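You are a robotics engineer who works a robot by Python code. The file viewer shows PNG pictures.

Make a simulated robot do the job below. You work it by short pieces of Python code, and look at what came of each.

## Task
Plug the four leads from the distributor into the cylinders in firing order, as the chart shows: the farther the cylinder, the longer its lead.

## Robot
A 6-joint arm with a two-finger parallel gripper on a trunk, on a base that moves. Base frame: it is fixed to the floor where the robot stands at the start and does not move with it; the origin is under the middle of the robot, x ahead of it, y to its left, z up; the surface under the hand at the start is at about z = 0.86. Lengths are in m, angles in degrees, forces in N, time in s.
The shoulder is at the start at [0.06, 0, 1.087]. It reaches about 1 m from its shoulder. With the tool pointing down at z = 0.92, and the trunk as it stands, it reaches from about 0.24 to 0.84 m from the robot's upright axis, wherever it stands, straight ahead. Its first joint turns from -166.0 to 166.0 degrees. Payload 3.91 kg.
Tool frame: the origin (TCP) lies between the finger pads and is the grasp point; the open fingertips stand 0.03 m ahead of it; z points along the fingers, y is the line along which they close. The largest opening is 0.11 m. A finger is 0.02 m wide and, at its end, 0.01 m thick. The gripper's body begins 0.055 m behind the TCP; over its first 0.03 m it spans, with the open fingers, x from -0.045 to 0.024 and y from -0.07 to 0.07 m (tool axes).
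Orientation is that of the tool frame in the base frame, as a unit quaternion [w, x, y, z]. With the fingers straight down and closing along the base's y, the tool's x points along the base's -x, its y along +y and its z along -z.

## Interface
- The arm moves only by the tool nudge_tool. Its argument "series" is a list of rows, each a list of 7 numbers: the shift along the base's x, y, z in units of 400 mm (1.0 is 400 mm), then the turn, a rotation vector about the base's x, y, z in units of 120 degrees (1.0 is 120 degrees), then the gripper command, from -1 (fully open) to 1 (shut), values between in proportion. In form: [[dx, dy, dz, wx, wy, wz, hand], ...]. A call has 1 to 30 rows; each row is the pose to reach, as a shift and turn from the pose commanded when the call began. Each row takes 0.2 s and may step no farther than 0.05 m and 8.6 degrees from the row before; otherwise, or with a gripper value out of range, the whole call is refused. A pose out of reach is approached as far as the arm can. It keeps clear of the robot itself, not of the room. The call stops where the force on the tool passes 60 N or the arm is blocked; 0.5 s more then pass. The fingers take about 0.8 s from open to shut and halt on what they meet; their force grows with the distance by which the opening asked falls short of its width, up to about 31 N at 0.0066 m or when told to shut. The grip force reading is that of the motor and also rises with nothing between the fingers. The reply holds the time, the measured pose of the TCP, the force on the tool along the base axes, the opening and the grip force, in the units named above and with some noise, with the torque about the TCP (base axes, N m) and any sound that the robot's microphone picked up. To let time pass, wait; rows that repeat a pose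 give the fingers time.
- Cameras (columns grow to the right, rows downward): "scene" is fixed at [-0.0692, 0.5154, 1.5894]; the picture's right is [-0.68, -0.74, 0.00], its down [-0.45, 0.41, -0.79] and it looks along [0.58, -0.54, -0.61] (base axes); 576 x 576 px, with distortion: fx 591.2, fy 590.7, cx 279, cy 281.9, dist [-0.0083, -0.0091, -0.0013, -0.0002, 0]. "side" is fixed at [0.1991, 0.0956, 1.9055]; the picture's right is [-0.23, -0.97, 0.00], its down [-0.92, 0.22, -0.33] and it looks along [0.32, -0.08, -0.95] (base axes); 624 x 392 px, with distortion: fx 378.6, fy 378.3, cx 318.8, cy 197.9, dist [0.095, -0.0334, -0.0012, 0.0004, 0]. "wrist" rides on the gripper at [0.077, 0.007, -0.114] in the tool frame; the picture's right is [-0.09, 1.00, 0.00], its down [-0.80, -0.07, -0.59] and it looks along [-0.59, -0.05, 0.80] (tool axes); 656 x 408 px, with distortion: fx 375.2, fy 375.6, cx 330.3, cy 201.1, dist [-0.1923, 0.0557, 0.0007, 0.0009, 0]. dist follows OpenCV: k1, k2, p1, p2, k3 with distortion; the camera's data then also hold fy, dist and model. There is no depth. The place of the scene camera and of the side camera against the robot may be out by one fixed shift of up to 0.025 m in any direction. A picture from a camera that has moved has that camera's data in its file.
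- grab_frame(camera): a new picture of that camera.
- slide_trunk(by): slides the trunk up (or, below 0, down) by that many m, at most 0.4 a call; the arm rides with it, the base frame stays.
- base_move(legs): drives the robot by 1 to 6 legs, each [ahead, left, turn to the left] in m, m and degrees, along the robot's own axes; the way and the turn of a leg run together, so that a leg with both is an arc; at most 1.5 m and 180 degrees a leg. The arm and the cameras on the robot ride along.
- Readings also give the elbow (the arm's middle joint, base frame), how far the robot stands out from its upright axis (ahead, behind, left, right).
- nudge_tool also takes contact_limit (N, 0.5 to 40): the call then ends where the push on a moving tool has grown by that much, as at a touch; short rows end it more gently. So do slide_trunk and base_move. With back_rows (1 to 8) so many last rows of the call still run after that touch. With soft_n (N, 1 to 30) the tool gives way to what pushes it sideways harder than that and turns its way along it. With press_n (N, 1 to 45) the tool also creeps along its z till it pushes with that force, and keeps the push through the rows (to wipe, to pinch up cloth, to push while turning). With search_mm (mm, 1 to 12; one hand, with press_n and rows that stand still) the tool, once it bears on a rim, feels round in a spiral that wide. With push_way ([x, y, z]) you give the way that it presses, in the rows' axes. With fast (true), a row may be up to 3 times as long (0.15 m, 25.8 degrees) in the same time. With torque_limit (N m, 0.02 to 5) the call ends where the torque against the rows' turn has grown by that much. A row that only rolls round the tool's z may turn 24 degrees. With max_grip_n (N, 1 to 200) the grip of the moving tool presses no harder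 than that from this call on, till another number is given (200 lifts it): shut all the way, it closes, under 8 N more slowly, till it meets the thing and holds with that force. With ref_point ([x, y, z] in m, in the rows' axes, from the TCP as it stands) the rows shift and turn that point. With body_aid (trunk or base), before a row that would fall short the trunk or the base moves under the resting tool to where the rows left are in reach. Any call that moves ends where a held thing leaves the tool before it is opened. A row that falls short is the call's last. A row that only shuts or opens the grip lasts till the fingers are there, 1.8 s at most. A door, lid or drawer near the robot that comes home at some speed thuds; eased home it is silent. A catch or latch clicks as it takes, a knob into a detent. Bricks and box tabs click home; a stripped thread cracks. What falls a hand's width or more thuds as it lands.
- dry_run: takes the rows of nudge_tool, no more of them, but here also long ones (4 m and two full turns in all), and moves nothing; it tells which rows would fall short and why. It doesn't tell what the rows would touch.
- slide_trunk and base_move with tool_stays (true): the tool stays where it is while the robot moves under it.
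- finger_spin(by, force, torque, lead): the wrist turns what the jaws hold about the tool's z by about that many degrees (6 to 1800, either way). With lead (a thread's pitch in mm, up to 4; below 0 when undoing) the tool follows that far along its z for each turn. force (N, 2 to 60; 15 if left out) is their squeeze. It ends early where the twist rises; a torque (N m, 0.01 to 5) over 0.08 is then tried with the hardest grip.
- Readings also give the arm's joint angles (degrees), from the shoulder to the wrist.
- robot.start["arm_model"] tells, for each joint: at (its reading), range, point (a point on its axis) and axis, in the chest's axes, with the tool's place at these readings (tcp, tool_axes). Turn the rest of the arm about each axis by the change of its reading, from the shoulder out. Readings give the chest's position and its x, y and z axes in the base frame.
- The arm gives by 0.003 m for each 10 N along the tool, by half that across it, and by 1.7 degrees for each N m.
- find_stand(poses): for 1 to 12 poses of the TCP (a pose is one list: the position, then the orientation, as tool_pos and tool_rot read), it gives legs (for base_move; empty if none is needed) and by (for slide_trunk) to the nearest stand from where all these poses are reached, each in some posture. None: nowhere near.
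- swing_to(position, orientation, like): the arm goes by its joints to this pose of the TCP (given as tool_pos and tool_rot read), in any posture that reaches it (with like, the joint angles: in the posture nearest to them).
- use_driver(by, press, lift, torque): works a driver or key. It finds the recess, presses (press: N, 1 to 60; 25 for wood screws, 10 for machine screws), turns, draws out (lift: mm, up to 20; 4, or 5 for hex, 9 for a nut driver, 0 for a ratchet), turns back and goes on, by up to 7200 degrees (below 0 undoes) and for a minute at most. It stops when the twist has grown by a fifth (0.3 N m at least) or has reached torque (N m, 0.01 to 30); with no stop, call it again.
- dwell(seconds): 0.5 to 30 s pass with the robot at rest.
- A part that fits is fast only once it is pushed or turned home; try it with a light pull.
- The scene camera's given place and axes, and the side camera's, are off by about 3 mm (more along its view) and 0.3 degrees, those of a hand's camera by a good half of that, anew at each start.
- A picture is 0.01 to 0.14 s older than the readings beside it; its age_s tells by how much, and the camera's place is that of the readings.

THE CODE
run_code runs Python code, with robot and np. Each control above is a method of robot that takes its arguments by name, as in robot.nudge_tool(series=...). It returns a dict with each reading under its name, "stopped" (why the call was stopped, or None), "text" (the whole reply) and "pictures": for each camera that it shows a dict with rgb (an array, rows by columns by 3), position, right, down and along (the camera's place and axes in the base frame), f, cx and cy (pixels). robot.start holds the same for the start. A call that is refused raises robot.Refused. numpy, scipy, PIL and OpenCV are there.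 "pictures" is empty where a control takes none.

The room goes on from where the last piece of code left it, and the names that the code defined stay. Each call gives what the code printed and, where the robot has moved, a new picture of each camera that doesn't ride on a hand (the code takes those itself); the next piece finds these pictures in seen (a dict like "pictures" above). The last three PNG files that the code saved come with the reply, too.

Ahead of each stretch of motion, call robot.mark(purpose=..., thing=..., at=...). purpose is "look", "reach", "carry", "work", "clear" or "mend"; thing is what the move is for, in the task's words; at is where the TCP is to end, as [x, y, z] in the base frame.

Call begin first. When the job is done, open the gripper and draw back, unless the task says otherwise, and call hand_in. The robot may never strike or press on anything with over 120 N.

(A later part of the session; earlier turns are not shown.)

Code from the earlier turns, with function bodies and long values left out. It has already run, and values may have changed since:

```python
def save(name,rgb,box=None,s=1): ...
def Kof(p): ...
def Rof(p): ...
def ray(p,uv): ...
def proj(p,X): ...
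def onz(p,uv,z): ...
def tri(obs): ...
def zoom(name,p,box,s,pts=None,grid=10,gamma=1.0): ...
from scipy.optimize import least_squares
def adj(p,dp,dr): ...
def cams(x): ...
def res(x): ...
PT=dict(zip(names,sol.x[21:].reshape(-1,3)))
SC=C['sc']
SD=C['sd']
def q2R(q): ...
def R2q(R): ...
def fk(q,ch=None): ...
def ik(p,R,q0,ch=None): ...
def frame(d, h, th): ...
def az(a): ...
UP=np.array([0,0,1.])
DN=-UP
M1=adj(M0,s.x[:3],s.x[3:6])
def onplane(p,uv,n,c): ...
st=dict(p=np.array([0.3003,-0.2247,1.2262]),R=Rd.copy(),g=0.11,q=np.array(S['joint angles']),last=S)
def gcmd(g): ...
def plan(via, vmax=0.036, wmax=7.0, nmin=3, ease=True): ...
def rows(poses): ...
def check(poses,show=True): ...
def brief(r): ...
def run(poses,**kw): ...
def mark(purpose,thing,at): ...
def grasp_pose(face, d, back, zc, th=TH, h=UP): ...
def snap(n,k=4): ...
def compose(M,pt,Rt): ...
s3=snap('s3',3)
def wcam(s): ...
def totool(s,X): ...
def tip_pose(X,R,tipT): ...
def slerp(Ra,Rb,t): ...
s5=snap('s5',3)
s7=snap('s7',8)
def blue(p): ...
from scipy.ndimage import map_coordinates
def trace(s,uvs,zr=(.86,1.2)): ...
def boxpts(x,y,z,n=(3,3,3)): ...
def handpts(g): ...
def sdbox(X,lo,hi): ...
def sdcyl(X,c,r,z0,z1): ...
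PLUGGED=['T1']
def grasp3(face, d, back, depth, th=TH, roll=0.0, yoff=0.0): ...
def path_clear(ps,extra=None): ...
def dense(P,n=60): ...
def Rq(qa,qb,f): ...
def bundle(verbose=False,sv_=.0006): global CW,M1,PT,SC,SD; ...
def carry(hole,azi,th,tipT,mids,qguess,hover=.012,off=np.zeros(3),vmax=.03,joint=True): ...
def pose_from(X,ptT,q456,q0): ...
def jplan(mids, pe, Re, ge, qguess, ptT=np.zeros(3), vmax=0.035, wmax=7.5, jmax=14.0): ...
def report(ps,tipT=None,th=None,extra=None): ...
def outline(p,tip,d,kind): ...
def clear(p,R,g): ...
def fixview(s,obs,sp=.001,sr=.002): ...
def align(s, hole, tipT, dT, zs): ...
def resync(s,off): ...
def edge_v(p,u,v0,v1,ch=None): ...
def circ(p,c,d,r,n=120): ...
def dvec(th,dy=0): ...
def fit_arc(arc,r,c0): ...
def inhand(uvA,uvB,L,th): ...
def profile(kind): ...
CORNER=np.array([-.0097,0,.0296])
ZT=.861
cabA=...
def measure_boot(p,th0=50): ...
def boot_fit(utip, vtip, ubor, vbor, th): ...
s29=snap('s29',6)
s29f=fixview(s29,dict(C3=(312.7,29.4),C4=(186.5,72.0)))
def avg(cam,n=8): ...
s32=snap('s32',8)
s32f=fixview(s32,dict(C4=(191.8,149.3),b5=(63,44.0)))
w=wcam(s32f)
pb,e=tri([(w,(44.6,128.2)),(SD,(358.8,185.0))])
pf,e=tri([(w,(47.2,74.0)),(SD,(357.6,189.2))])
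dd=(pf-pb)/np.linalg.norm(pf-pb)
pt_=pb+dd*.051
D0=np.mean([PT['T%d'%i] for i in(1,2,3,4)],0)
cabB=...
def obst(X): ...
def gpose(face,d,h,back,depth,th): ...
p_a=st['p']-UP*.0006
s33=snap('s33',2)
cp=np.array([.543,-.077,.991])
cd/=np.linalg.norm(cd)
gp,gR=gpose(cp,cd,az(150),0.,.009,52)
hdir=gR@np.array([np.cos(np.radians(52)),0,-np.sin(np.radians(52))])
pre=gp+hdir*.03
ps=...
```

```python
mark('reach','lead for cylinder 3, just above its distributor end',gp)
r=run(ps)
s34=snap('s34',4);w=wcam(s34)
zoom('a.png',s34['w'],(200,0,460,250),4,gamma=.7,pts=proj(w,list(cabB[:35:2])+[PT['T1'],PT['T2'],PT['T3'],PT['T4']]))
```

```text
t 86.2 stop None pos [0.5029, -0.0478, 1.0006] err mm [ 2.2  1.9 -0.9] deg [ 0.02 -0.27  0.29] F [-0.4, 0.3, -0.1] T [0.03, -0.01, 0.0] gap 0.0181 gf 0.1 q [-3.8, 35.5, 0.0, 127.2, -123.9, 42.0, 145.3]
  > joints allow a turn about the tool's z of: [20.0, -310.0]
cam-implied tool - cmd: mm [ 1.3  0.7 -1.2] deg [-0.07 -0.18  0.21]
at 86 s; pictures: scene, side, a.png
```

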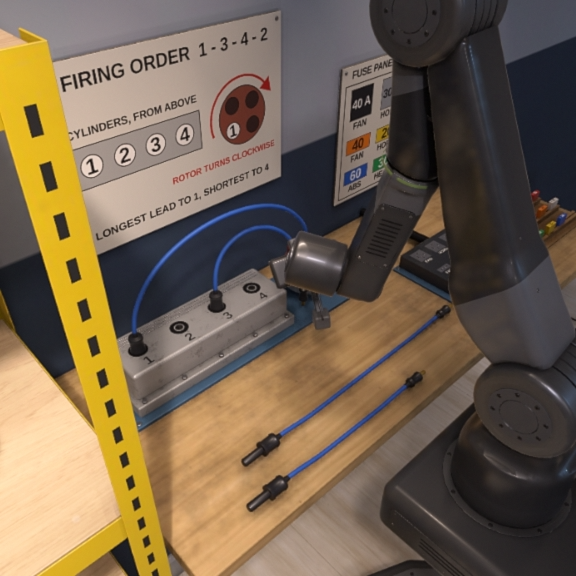

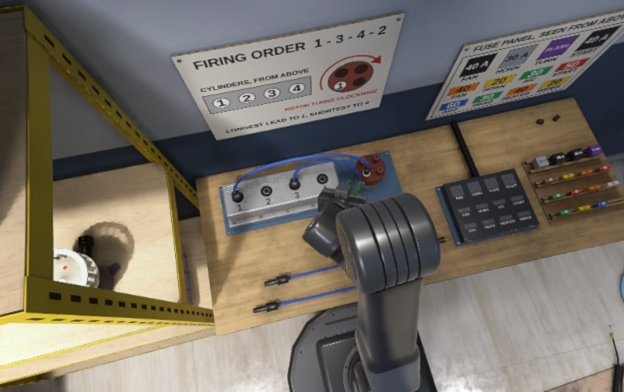

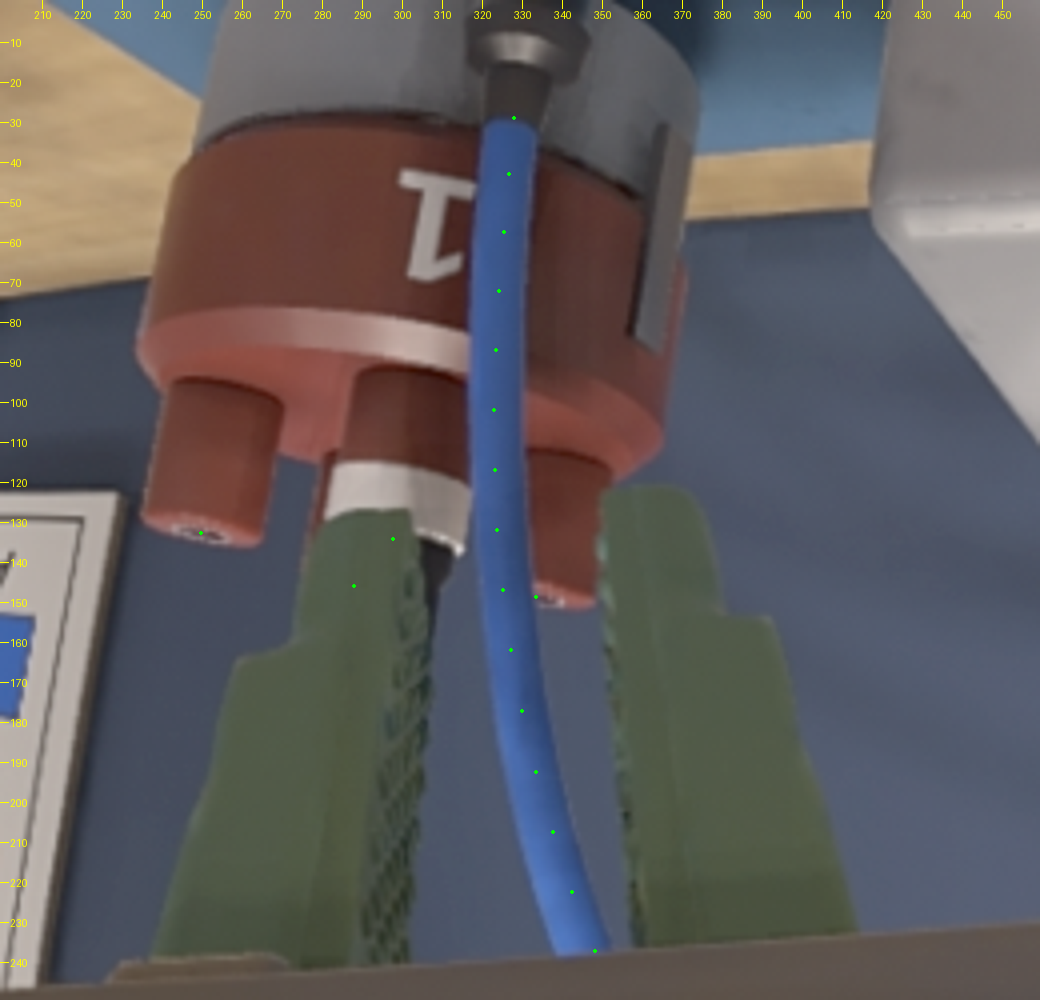

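```python
off=s34['pt']-st['p']
g1=gp-off+gR[:,1]*.0005
r=run(plan([(g1,gR,.017)],vmax=.012))
if np.linalg.norm(r['contact_force'])<3:
    r=run([(g1,gR,0.)],max_grip_n=14)
s35=snap('s35',2)
zoom('a.png',s35['w'],(230,0,430,250),4,gamma=.7)
```

```text
t 87.9 stop None pos [0.5286, -0.064, 1.0015] err mm [ 3.  1. -1.] deg [ 0.   -0.07  0.09] F [-1.3, 0.3, 0.3] T [-0.03, 0.0, 0.0] gap 0.0174 gf 0.1 q [-0.7, 36.5, 0.0, 123.4, -124.6, 39.5, 142.4]
  > joints allow a turn about the tool's z of: [30.0, -310.0]
t 89.1 stop None pos [0.5283, -0.0642, 1.0016] err mm [ 2.7  0.8 -0.9] deg [ 0.41 -0.38  0.22] F [0.4, -0.8, -0.6] T [-0.02, 0.0, 0.01] gap 0.0065 gf 12.5 q [-0.5, 36.4, 0.0, 123.5, -125.1, 39.3, 143.0]
  > mean force: [-0.04, -0.15, -0.22]
  > joints allow a turn about the tool's z of: [30.0, -310.0]
cam-implied tool - cmd: mm [ 0.9  0.5 -0.6] deg [ 0.42 -0.25  0.15]
at 89 s; pictures: scene, side, a.png
```

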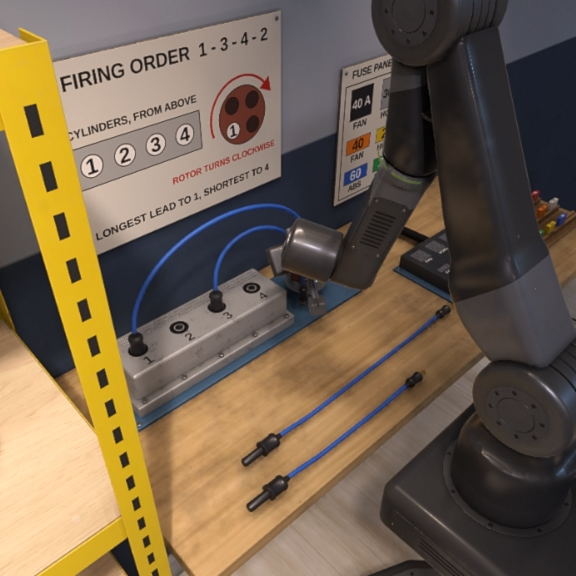

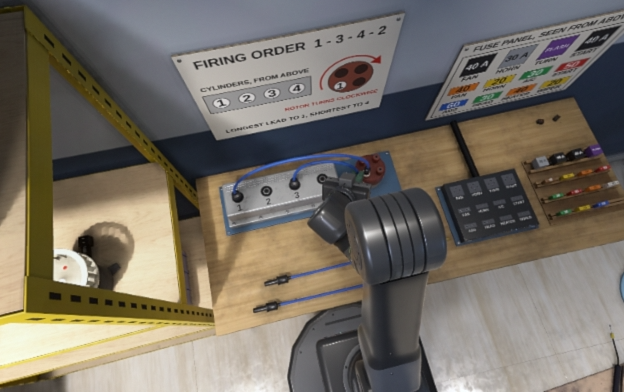

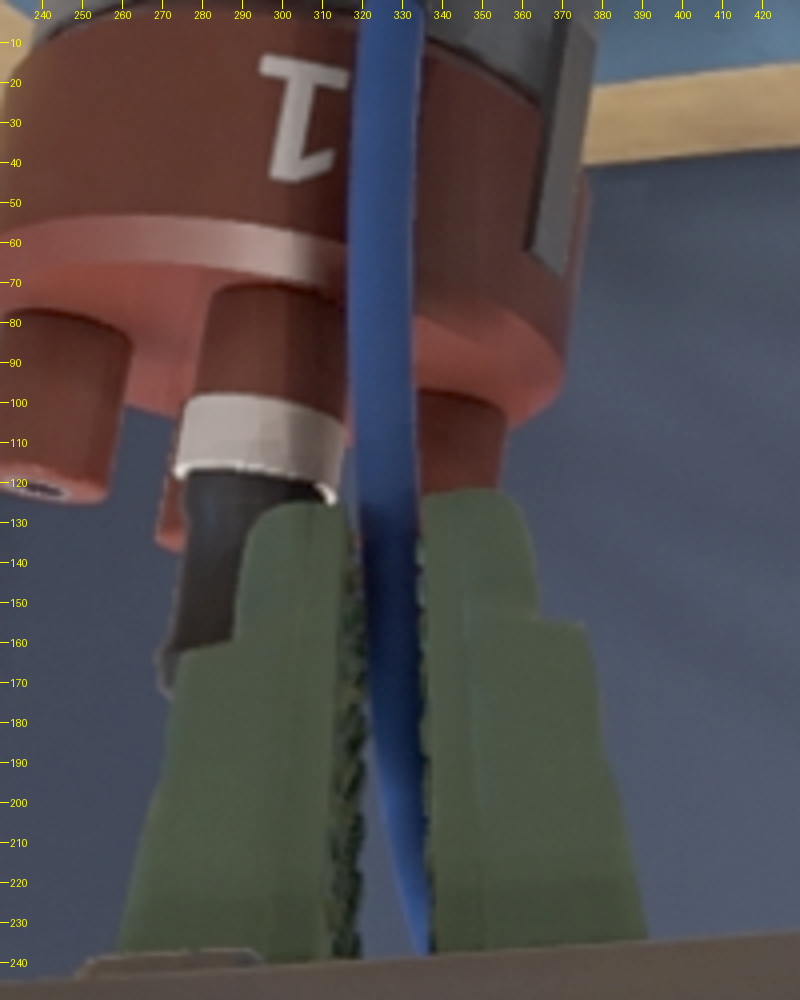

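```python
dl=np.array([-.066,.02,0]);g1=st['p'].copy()
for a in(130,150,160,170):
    p,R=gpose(pf+dl-UP*.005,DN,az(a),.0165,.012,45);print(a,ik(p,R,st['q'])[0].round(),clear(p,R,.03))
ps=plan([(g1+dl*.2+UP*.007,gR,0.),(g1+dl*.85+UP*.005,gR,0.),(g1+dl-UP*.0055,gR,0.)],vmax=.016)
check(ps)
mark('carry','distributor end of the lead for cylinder 3, out from beside the distributor',ps[-1][0])
r=run(ps)
s36=snap('s36',4)
zoom('a.png',s36['sc'],(260,250,380,370),7,gamma=.7)
zoom('b.png',s36['w'],(230,0,430,250),4,gamma=.7)
```

```text
130 [  -4.   48.    0.  129. -124.   43.  176.] [[('plate', 15.8), ('table', 19.3)], [('cover', 32.7), ('table', 47.8)]]
150 [  10.   48.    0.  131. -160.   44.  179.] [[('table', 19.3), ('plate', 19.3)], [('table', 47.8), ('cover', 54.7)]]
160 [  17.   47.    0.  130. -177.   43.  180.] [[('table', 19.3), ('plate', 21.9)], [('table', 47.8), ('cover', 63.6)]]
170 [  23.   47.    0.  128. -195.   40.  182.] [[('table', 19.3), ('plate', 24.9)], [('table', 47.8), ('cover', 73.1)]]
7 rows; q min [  -4.   32.    0.  124. -127.   39.  142.] max [  -1.   35.    0.  134. -123.   45.  150.] end [  -4.   34.    0.  134. -127.   45.  150.] max step [1. 1. 0. 2. 1. 1. 2.]
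wrist min [0.335  0.0425 1.1203] max [0.3971 0.0613 1.1328]
t 91.1 stop None pos [0.4623, -0.0435, 0.9968] err mm [ 2.7  1.5 -0.2] deg [ 0.41 -0.38  0.22] F [0.8, -0.2, -0.5] T [-0.01, 0.07, 0.01] gap 0.0065 gf 12.6 q [-4.4, 33.9, 0.0, 133.3, -127.3, 44.5, 150.9]
  > joints allow a turn about the tool's z of: [20.0, -320.0]
cam-implied tool - cmd: mm [ 0.7 -0.1  0.1] deg [ 0.34 -0.1   0.2 ]
at 91 s; pictures: scene, side, a.png, b.png
```

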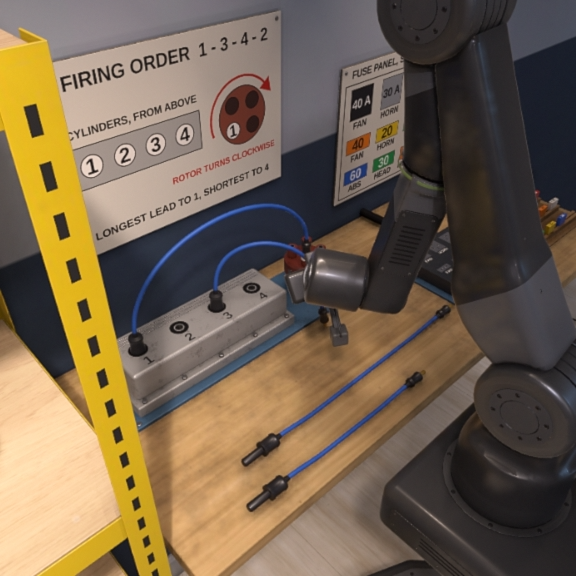

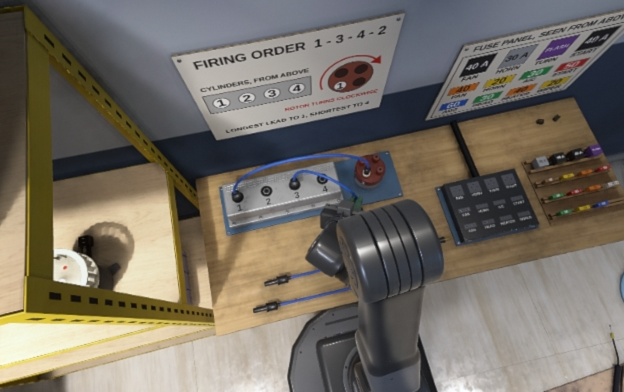

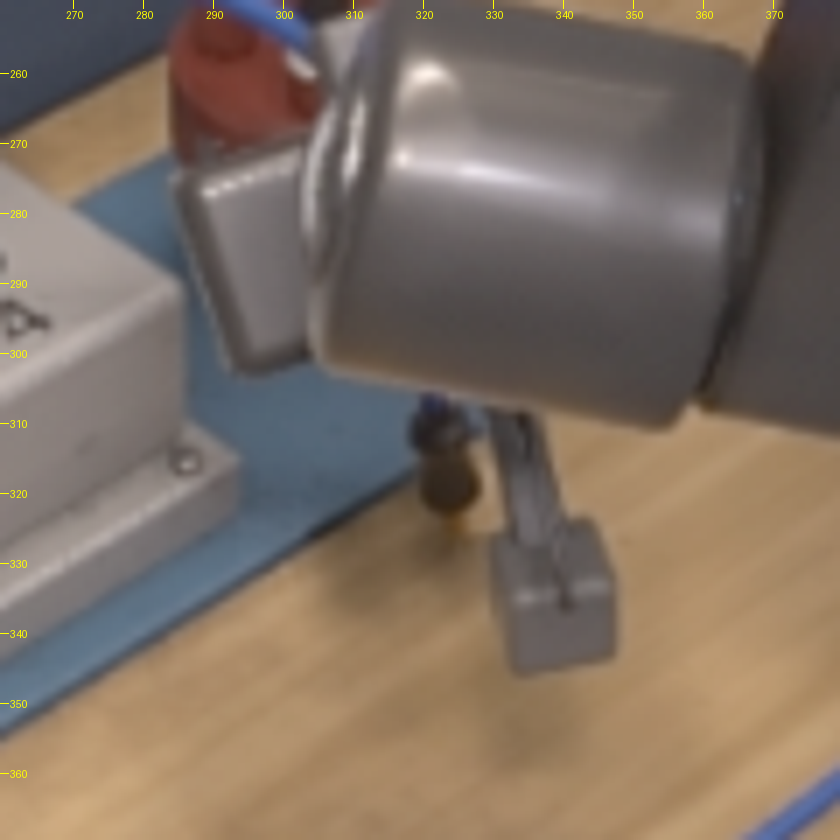

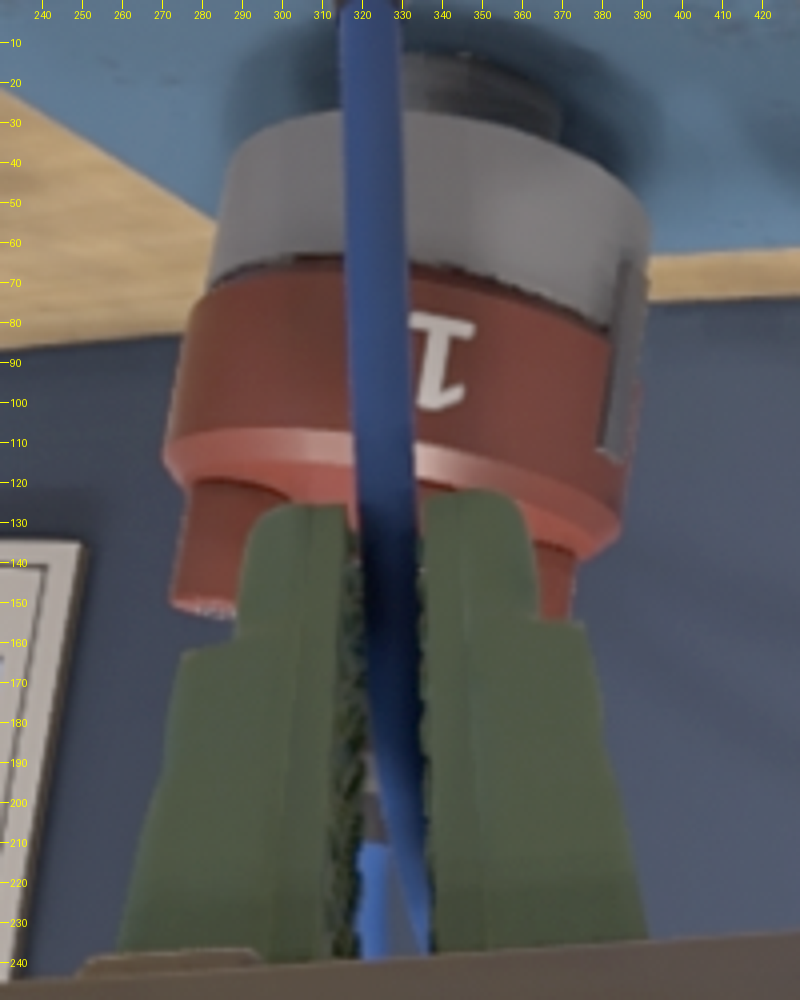

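```python
mark('clear','lead for cylinder 3',st['p']+hdir*.03)
r=run([(st['p'],gR,.03)],max_grip_n=200)
s37=snap('s37',6);w=wcam(s37)
zoom('a.png',s37['sc'],(295,285,355,345),14,gamma=.7)
zoom('b.png',s37['w'],(230,0,430,250),4,gamma=.7)
zoom('c.png',s37['sd'],(280,140,400,225),9,gamma=.7)
```

```text
t 92.3 stop None pos [0.4639, -0.0453, 0.9953] err mm [ 4.3 -0.3 -1.7] deg [ 0.37 -0.11  0.15] F [0.1, -0.3, 0.3] T [-0.05, 0.02, -0.01] gap 0.0306 gf 0.0 q [-4.4, 34.0, 0.0, 133.2, -127.2, 44.5, 150.8]
  > mean force: [-0.14, -0.11, -0.2]
  > joints allow a turn about the tool's z of: [20.0, -320.0]
cam-implied tool - cmd: mm [ 0.9  0.6 -0.7] deg [ 0.28 -0.15  0.18]
at 92 s; pictures: scene, side, a.png, b.png, c.png
```

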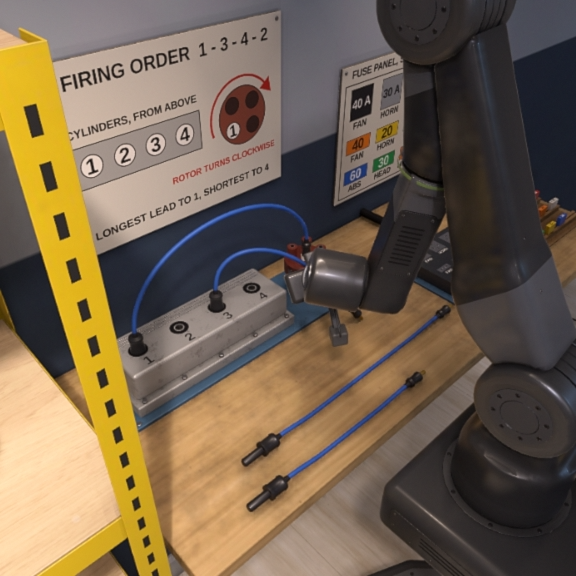

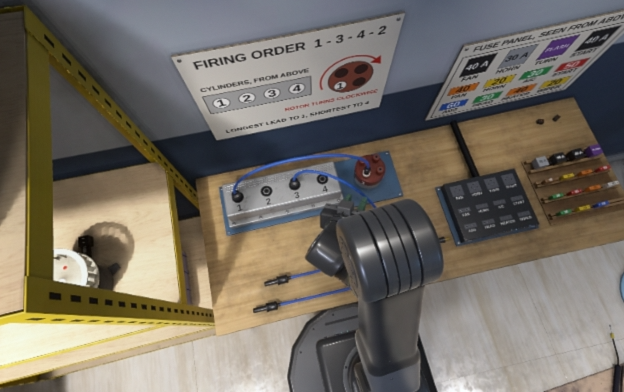

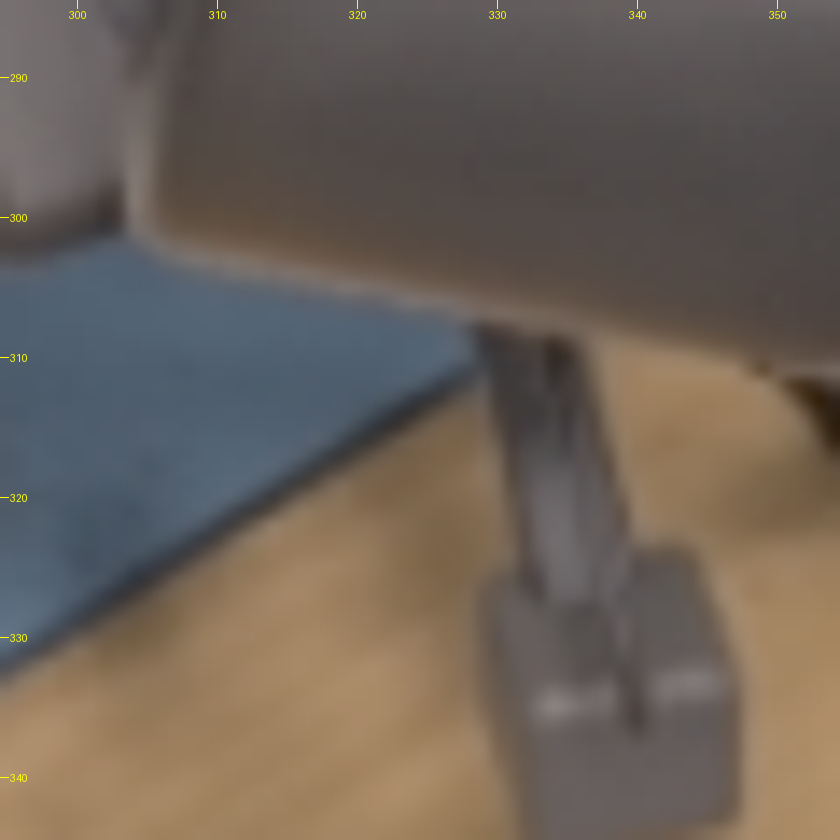

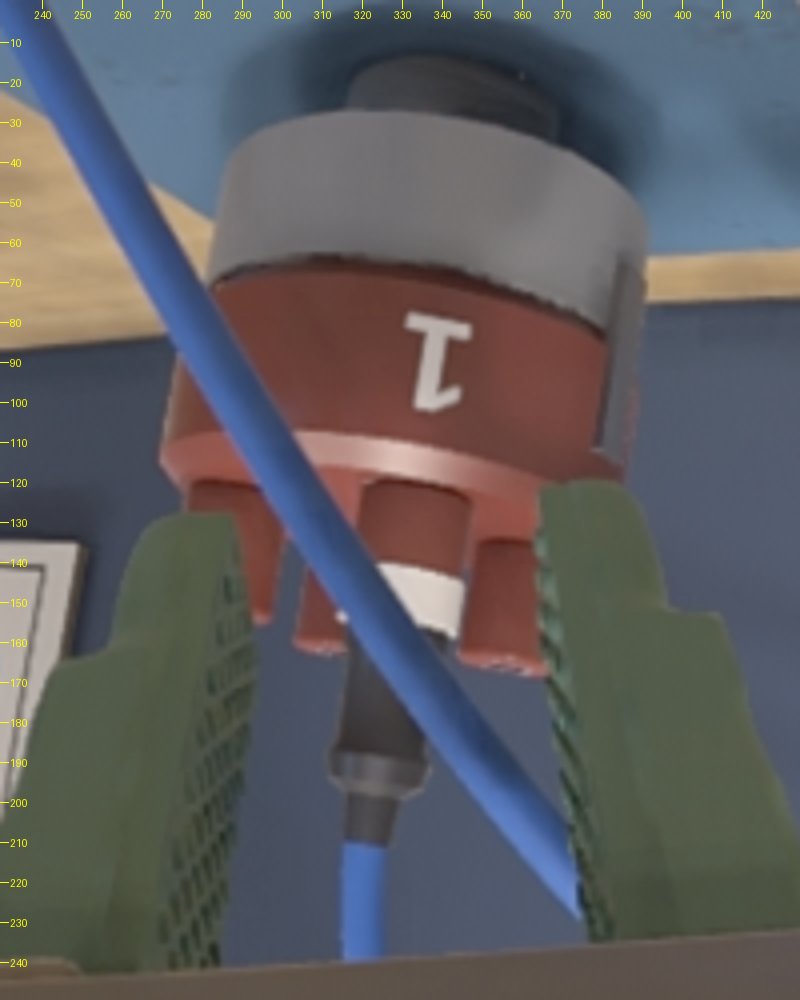

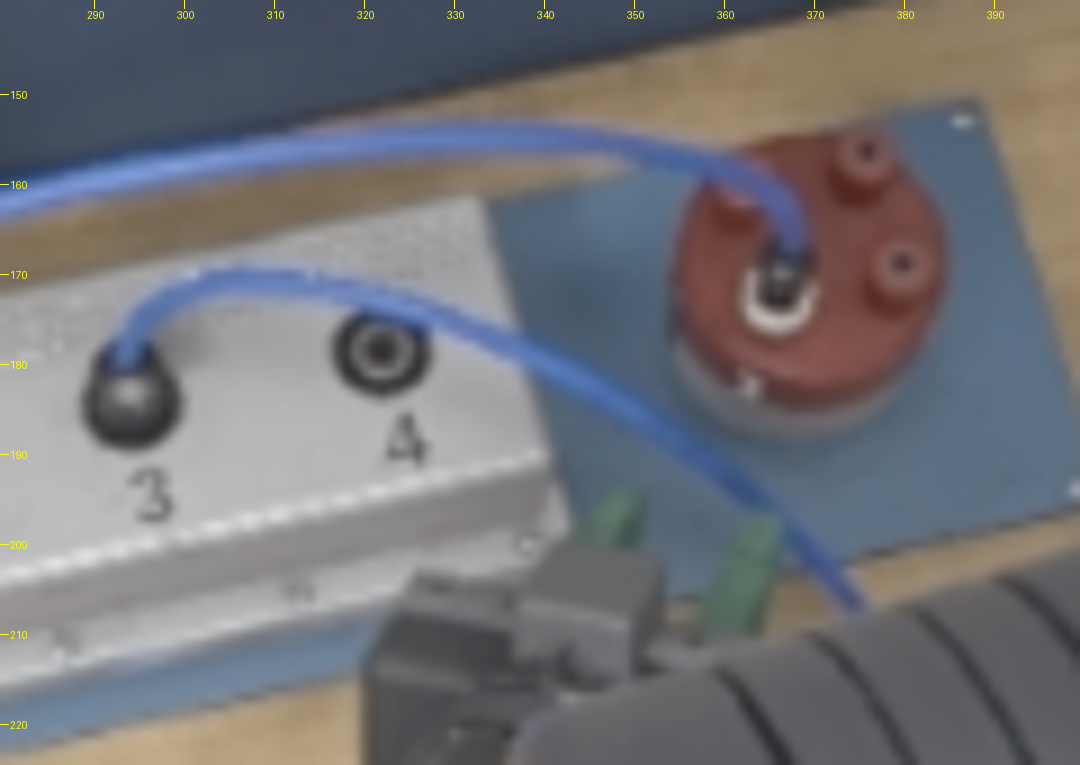

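```python
zoom('a.png',s37['sc'],(335,295,385,335),16,gamma=.6,grid=5)
pts_=[]
for uv in[(235,0),(262,60),(297,120),(340,180),(370,215)]:
    B=blue(s37['sd']);o,dr=ray(w,uv);X=o+np.outer(np.arange(.13,.25,.001),dr);q=proj(SD,X);v=map_coordinates(B,[q[:,1],q[:,0]],order=1)
    print(uv,[X[i].round(3).tolist() for i in range(3,len(v)-3) if v[i]>32 and v[i]==v[max(0,i-8):i+9].max()])
trace(s37,[(218,280),(228,260),(245,250),(270,252),(290,259)],(.96,1.1))
print(onz(SC,(360,319),.863))
```

```text
(235, 0) []
(262, 60) [[0.471, -0.101, 0.939]]
(297, 120) [[0.487, -0.086, 0.965]]
(340, 180) [[0.498, -0.063, 0.991]]
(370, 215) [[0.506, -0.048, 1.006]]
(218, 280) [[0.581, 0.073, 0.986], [0.559, 0.088, 1.006]]
(228, 260) [[0.622, 0.019, 0.98], [0.564, 0.062, 1.031]]
(245, 250) [[0.611, -0.012, 0.993], [0.551, 0.035, 1.045]]
(270, 252) [[0.534, -0.004, 1.031]]
(290, 259) [[0.518, -0.036, 1.01]]
[ 0.4372 -0.1424  0.863 ]
at 92 s; pictures: a.png
```

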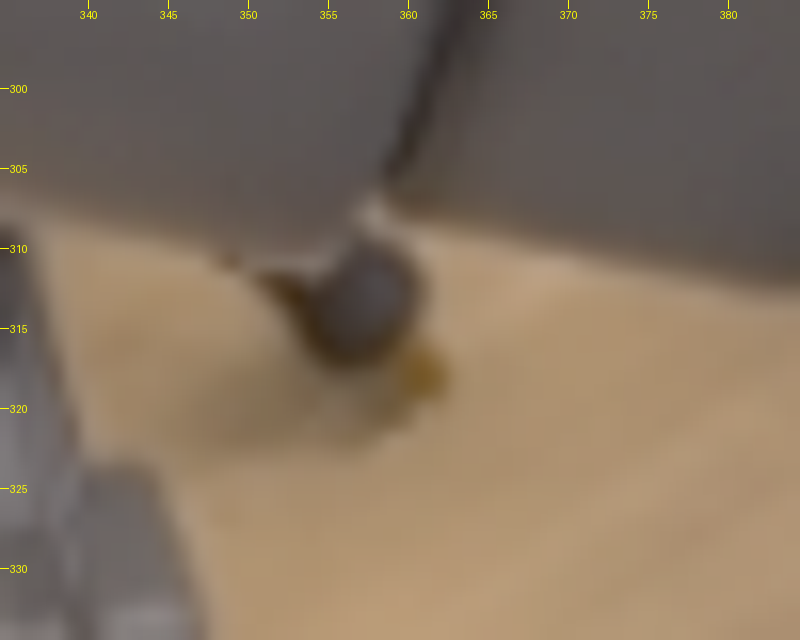

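```python
tp=onz(SC,(361.3,318.3),.8635);dd=tp-np.array([.471,-.101,.939]);dd/=np.linalg.norm(dd);print(tp,dd)
cabB=dense([tp,tp-dd*.05,[.471,-.101,.939],[.487,-.086,.965],[.498,-.063,.991],[.514,-.036,1.014],[.534,-.004,1.031],[.551,.035,1.045],[.564,.07,1.028],PT['C3']+UP*.038],90)
th=47.
gp,gR=grasp3(tp-dd*.0155,dd,.02*np.sin(np.radians(th))+.0025,.012,th,0)
hd=gR@np.array([np.cos(np.radians(th)),0,-np.sin(np.radians(th))])
pre=gp-gR[:,2]*.03+hd*.018
print(ik(pre,gR,np.array([20,40,0,120,0,10,-50.]))[0].round(),ik(gp,gR,np.array([20,40,0,120,40,10,-90.]))[0].round(),gR[:,2],clear(gp,gR,.03))
for th_ in(40,55):
    p,R=grasp3(tp-dd*.0155,dd,.017,.012,th_,0);print(th_,ik(p,R,np.array([20,40,0,120,40,10,-90.]))[0].round())
```

```text
[ 0.4365 -0.1452  0.8635] [-0.3666 -0.4703 -0.8028]
[ 18.  35.   0. 104.  16.  38. -82.] [ 15.  41.   0. 104.  18.  33. -82.] [ 0.1109  0.1423 -0.9836] [[('table', 18.1), ('plate', 26.2)], [('dist', 25.0), ('T2', 25.6)]]
40 [ 11.  41.   0. 105.   6.  33. -68.]
55 [ 21.  41.   0. 103.  32.  34. -99.]
at 92 s; pictures: none, as the robot has not moved
```

```python
st['p']=s37['pt'].copy();st['R']=s37['Rt'].copy()
ps=jplan([(np.array([.44,-.043,1.008]),(.1,.05,.08),.03),(np.array([.42,-.085,1.0]),(.55,.4,.55),.033),(np.array([.42,-.135,.975]),(.9,.8,.9),.035)],pre,gR,.035,[18,35,0,104,16,38,-82],jmax=15,wmax=8)
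report(ps,extra={'cabA':cabA,'cabB':cabB})
mark('reach','distributor end of the lead for cylinder 3',gp)
r=run(ps)
s38=snap('s38',6);w=wcam(s38)
zoom('a.png',s38['w'],(230,0,430,250),4,gamma=.7,pts=outline(w,tp,dd,'p'))
zoom('b.png',s38['sc'],(320,275,385,335),14,gamma=.6,pts=outline(SC,tp,dd,'p'))
```

```text
19 rows; q min [ -15.   28.    0.  104. -124.   38.  -82.] max [ 18.  35.   0. 135.  16.  44. 147.] end [ 18.  35.   0. 104.  16.  38. -82.] max step [ 4.  2.  0.  3.  9.  1. 14.]
wrist min [ 0.3281 -0.1789  1.1239] max [0.4226 0.0763 1.1896]
closest [('f:cabB', 17, 0), ('f:cover', 53, 0), ('b:cabB', 55, 11), ('b:cabA', 55, 12), ('b:T2', 57, 18), ('f:table', 58, 18), ('b:plugT1', 64, 14)]
t 97.2 stop None pos [0.4341, -0.1493, 0.949] err mm [ 1.1  0.4 -1.1] deg [-0.14 -0.4  -0.16] F [0.6, 0.6, 0.1] T [0.0, -0.01, -0.02] gap 0.0347 gf 0.1 q [17.7, 34.6, 0.0, 104.7, 16.1, 37.7, -82.2]
  > joints allow a turn about the tool's z of: [250.0, -90.0]
cam-implied tool - cmd: mm [-0.5  1.2  0.6] deg [-0.15 -0.35 -0.07]
at 97 s; pictures: scene, side, a.png, b.png
```

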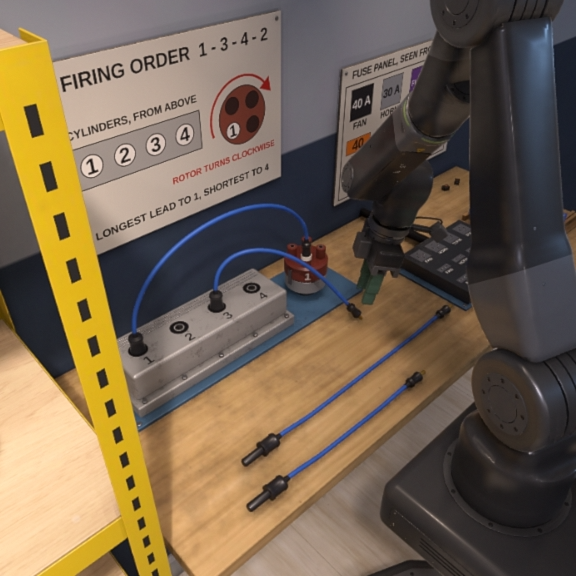

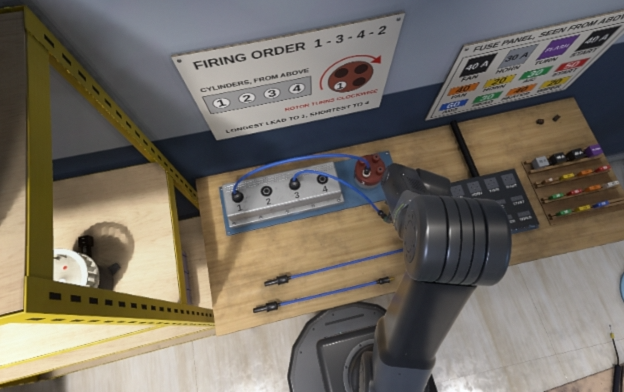

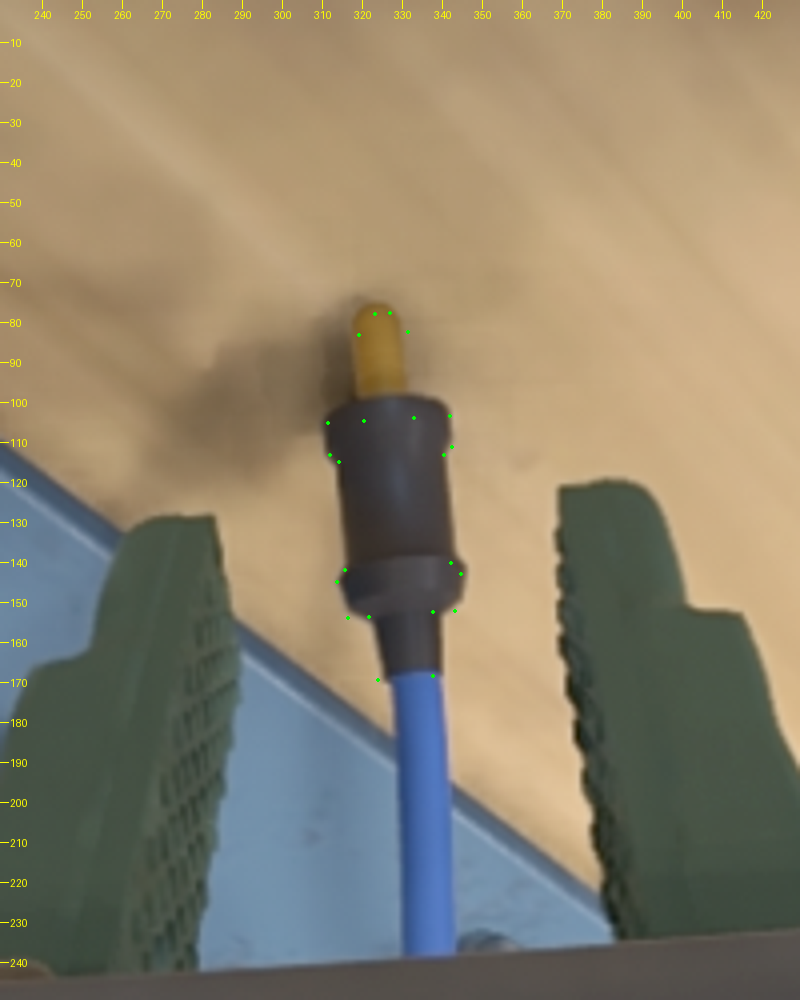

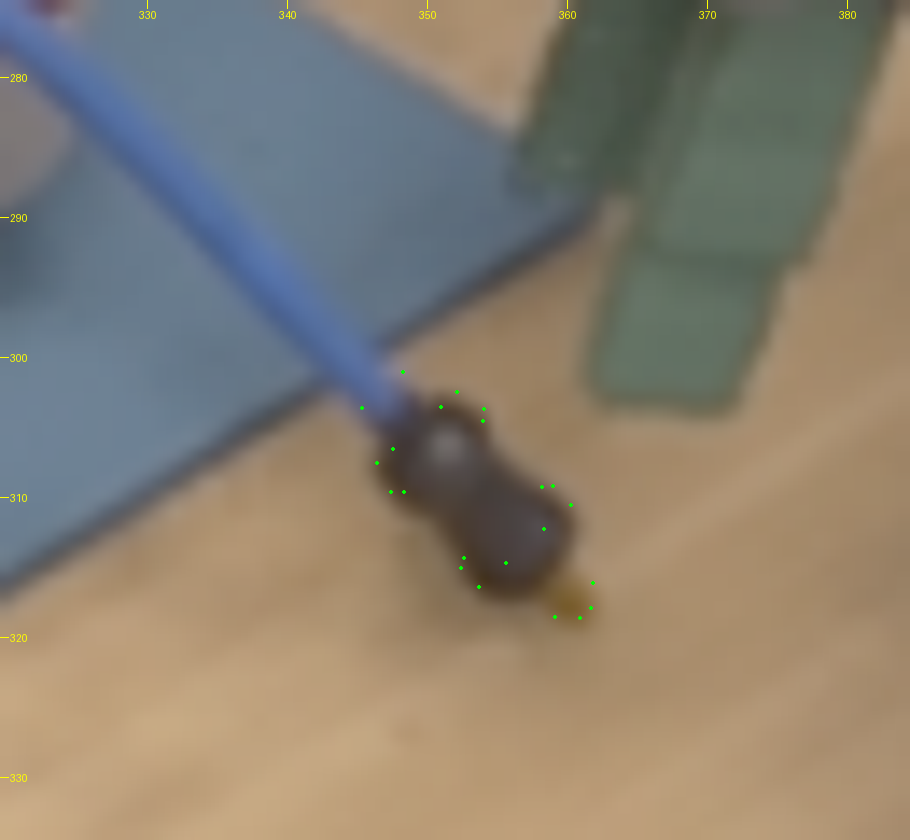

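```python
a,e=tri([(w,(323.5,81.0)),(SC,(360.2,317.5))]);print(a,e)
b,e=tri([(w,(333.3,168.0)),(SC,(347.3,303.2))]);print(b,e)
dd=(a-b)/np.linalg.norm(a-b);print(dd,np.linalg.norm(a-b));tp=a+dd*.0034
gp,gR=grasp3(tp-dd*.0155,dd,.02*np.sin(np.radians(th))+.0025,.012,th,0)
off=s38['pt']-st['p'];print(clear(gp,gR,.03))
r=run(plan([(gp-off-gR[:,2]*.014+hd*.004,gR,.032),(gp-off,gR,.03)],vmax=.016))
if np.linalg.norm(r['contact_force'])<3: r=run([(st['p'],gR,0.)])
s39=snap('s39',6);w=wcam(s39)
zoom('a.png',s39['w'],(270,60,390,225),6,gamma=.6)
zoom('b.png',s39['sc'],(325,280,385,335),14,gamma=.6)
```

```text
[ 0.4385 -0.1446  0.8643] [array([-0.3,  0.5]), array([0.1, 0.1])]
[ 0.4538 -0.1207  0.9039] [array([ 0.3, -0.5]), array([-0.1, -0.1])]
[-0.3135 -0.4911 -0.8127] 0.04869584058455983
[[('table', 16.4), ('plate', 25.6)], [('dist', 23.6), ('T2', 26.5)]]
t 98.5 stop None pos [0.4474, -0.1358, 0.9065] err mm [ 2.2  0.4 -1.1] deg [-0.14 -0.09 -0.16] F [-0.1, -0.6, 0.2] T [-0.02, 0.04, 0.03] gap 0.0307 gf 0.0 q [16.1, 41.1, 0.0, 103.3, 19.9, 33.7, -89.8]
  > joints allow a turn about the tool's z of: [260.0, -80.0]
t 99.3 stop None pos [0.4471, -0.1354, 0.9087] err mm [1.9 0.8 1.1] deg [ 0.02 -0.14 -0.16] F [0.4, 1.3, 0.8] T [0.02, -0.03, -0.03] gap 0.0157 gf 31.7 q [16.1, 41.1, 0.0, 103.2, 20.0, 33.8, -89.8]
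  > mean force: [0.39, 0.18, 0.41]
  > joints allow a turn about the tool's z of: [260.0, -80.0]
cam-implied tool - cmd: mm [ 0.8  0.7 -0.6] deg [-0.01 -0.15 -0.14]
at 99 s; pictures: scene, side, a.png, b.png
```

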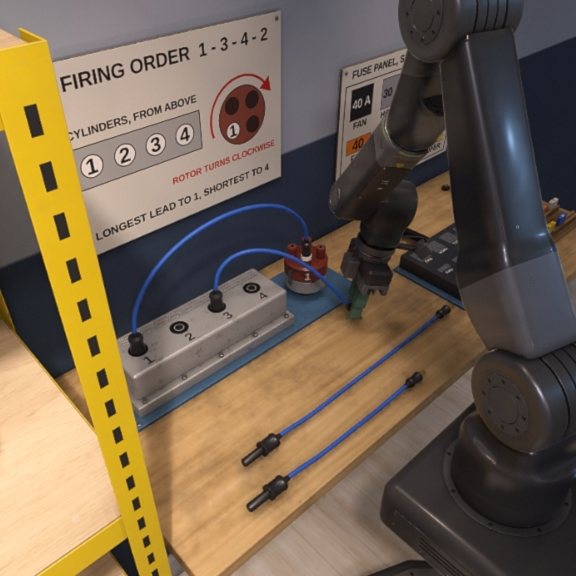

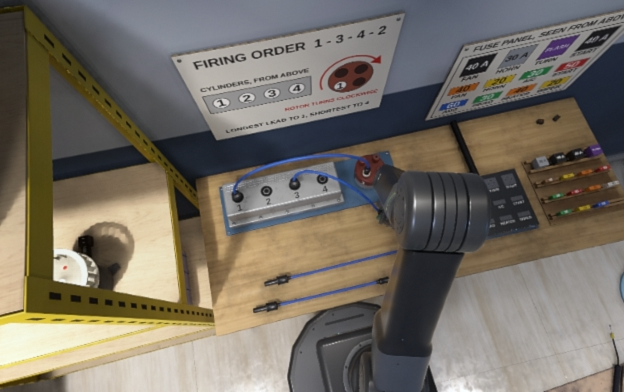

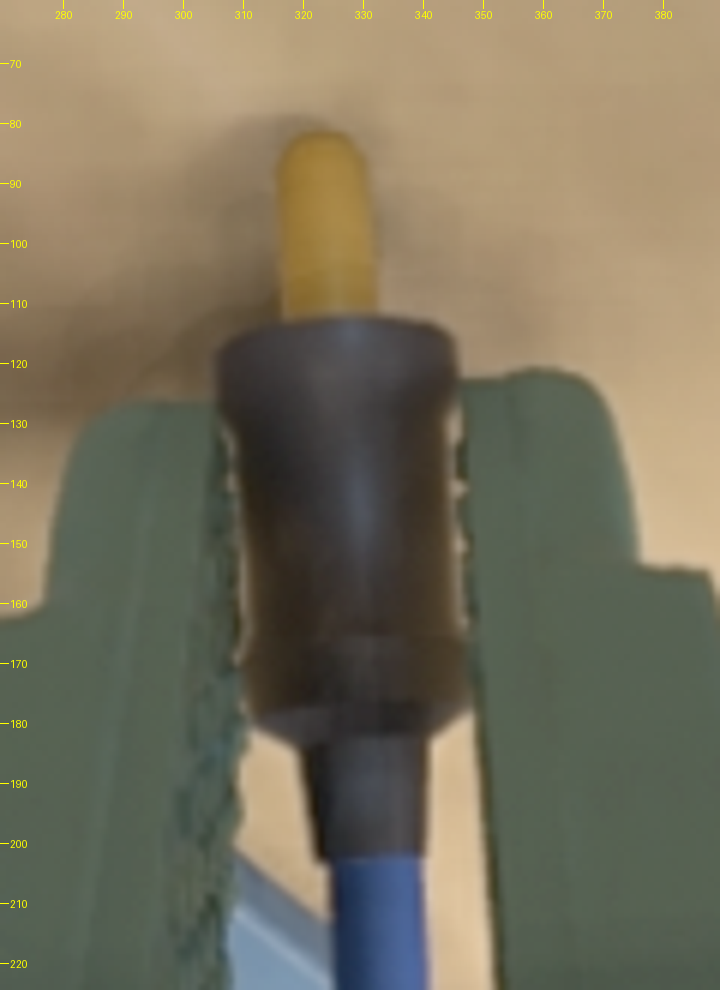

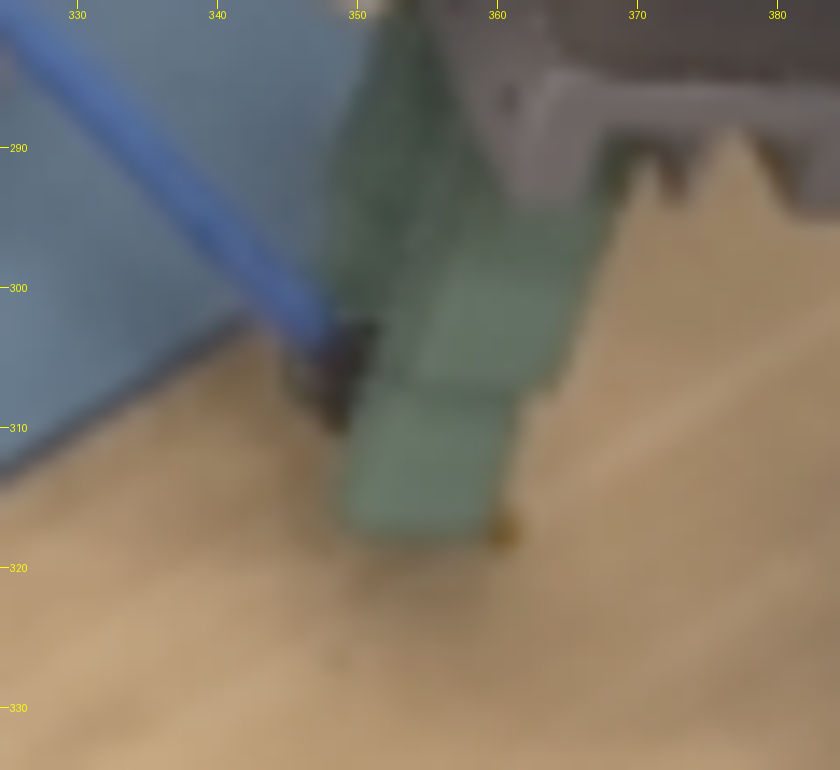

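```python
def pin_fit(utip,vtip,ubor,vbor,th,L):
    def pts(x):
        tip=x[:3];d=dvec(th,x[3]);h=np.array([np.cos(np.radians(th)),0,-np.sin(np.radians(th))])
        q=proj(M1,[tip+h*.0012,tip-d*L+h*.0036,tip-d*.004,tip-d*L]);return np.array([q[2,0],q[0,1],q[3,0],q[1,1]])
    o=least_squares(lambda x:pts(x)-[utip,vtip,ubor,vbor],[.022,0,.045,0],x_scale=.001);return o.x[:3],dvec(th,o.x[3])
print('A',edge_v(s3['w'],324,79,90,2),edge_v(s3['w'],331,197,209,2),'B',edge_v(s39['w'],323,76,87,2),edge_v(s39['w'],332,196,208,2))
for nm,s_,lo,hi in(('A',s3,110,122),('B',s39,107,119)):
    U=np.array([309,311,313,315,336,338,340,342])-(1 if nm=='B' else 0);arc=np.array([(u,edge_v(s_['w'],u,lo,hi)) for u in U]+[(u,edge_v(s_['w'],u,lo,hi,0)) for u in(321,325,329)]);print(nm,fit_arc(arc,.0082,np.array([.011,0,.034])))
s5f=fixview(s5,dict(T1=(325.0,81.3)))
for L in(.0505,.0515,.0525):
    t,dv=pin_fit(324.7,84.4,331.3,203.2,49.5,L);print(L,t,'s5',((s5f['pt']+s5f['Rt']@t-PT['T1'])*1000).round(1),'s7',((s7['pt']+s7['Rt']@t-PT['T1'])*1000).round(1),'s3 z',(s3['pt']+s3['Rt']@t)[2])
    t,dv=pin_fit(323.4,81.2,331.4,202.2,47,L);print('   B',t,dv,s39['pt']+s39['Rt']@t,tp)
print('poster',tri([(SC,(282.5,10)),(SD,(405,12))]),tri([(SC,(281.5,176)),(SD,(379,117))]))
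wc=s5['pt']-s5['Rt'][:,2]*.205;a_=np.linspace(0,6.28,40)
zoom('a.png',s5['sd'],(370,60,540,200),6,gamma=.6,pts=proj(SD,np.vstack([wc+r_*np.c_[np.cos(a_),np.sin(a_),0*a_] for r_ in(.05,.08)])))
print(wc)
```

```text
A 84.49999999999969 203.49999999999963 B 81.3999999999997 202.39999999999964
A (array([325.9996, 120.6942,  51.3193]), np.float64(0.2402448551182772))
B (array([323.2405, 117.3918,  48.6589]), np.float64(3.06672363418879))
view fix mm [ 0.7 -0.2 -0.2] deg [-0.   -0.01 -0.  ] res [-0.1 -0. ]
0.0505 [0.0225 0.0005 0.041 ] s5 [-0.2 -4.6  3.7] s7 [ -0.   -4.7 -14.2] s3 z 0.8738909125259643
   B [0.025  0.0002 0.0377] [ 0.7313 -0.0045  0.682 ] [ 0.4367 -0.1498  0.865 ] [ 0.4374 -0.1463  0.8616]
0.0515 [0.0215 0.0004 0.044 ] s5 [ 0.2 -1.6  2.5] s7 [  0.4  -1.7 -15.4] s3 z 0.8708681647480078
   B [0.024  0.0001 0.0407] [ 0.7313 -0.0044  0.682 ] [ 0.4376 -0.1485  0.8623] [ 0.4374 -0.1463  0.8616]
0.0525 [0.0204 0.0003 0.0471] s5 [0.6 1.4 1.3] s7 [  0.8   1.3 -16.5] s3 z 0.8678454227668291
   B [ 0.023  -0.0001  0.0437] [ 0.7313 -0.0043  0.682 ] [ 0.4386 -0.1473  0.8595] [ 0.4374 -0.1463  0.8616]
poster (array([ 0.6818, -0.1661,  1.3601]), [array([-1.1, -0.4]), array([0.8, 0.7])]) (array([ 0.65  , -0.1476,  1.076 ]), [array([3.8, 0.9]), array([-2.4, -1.8])])
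[ 0.5322 -0.2828  1.1514]
at 99 s; pictures: a.png
```

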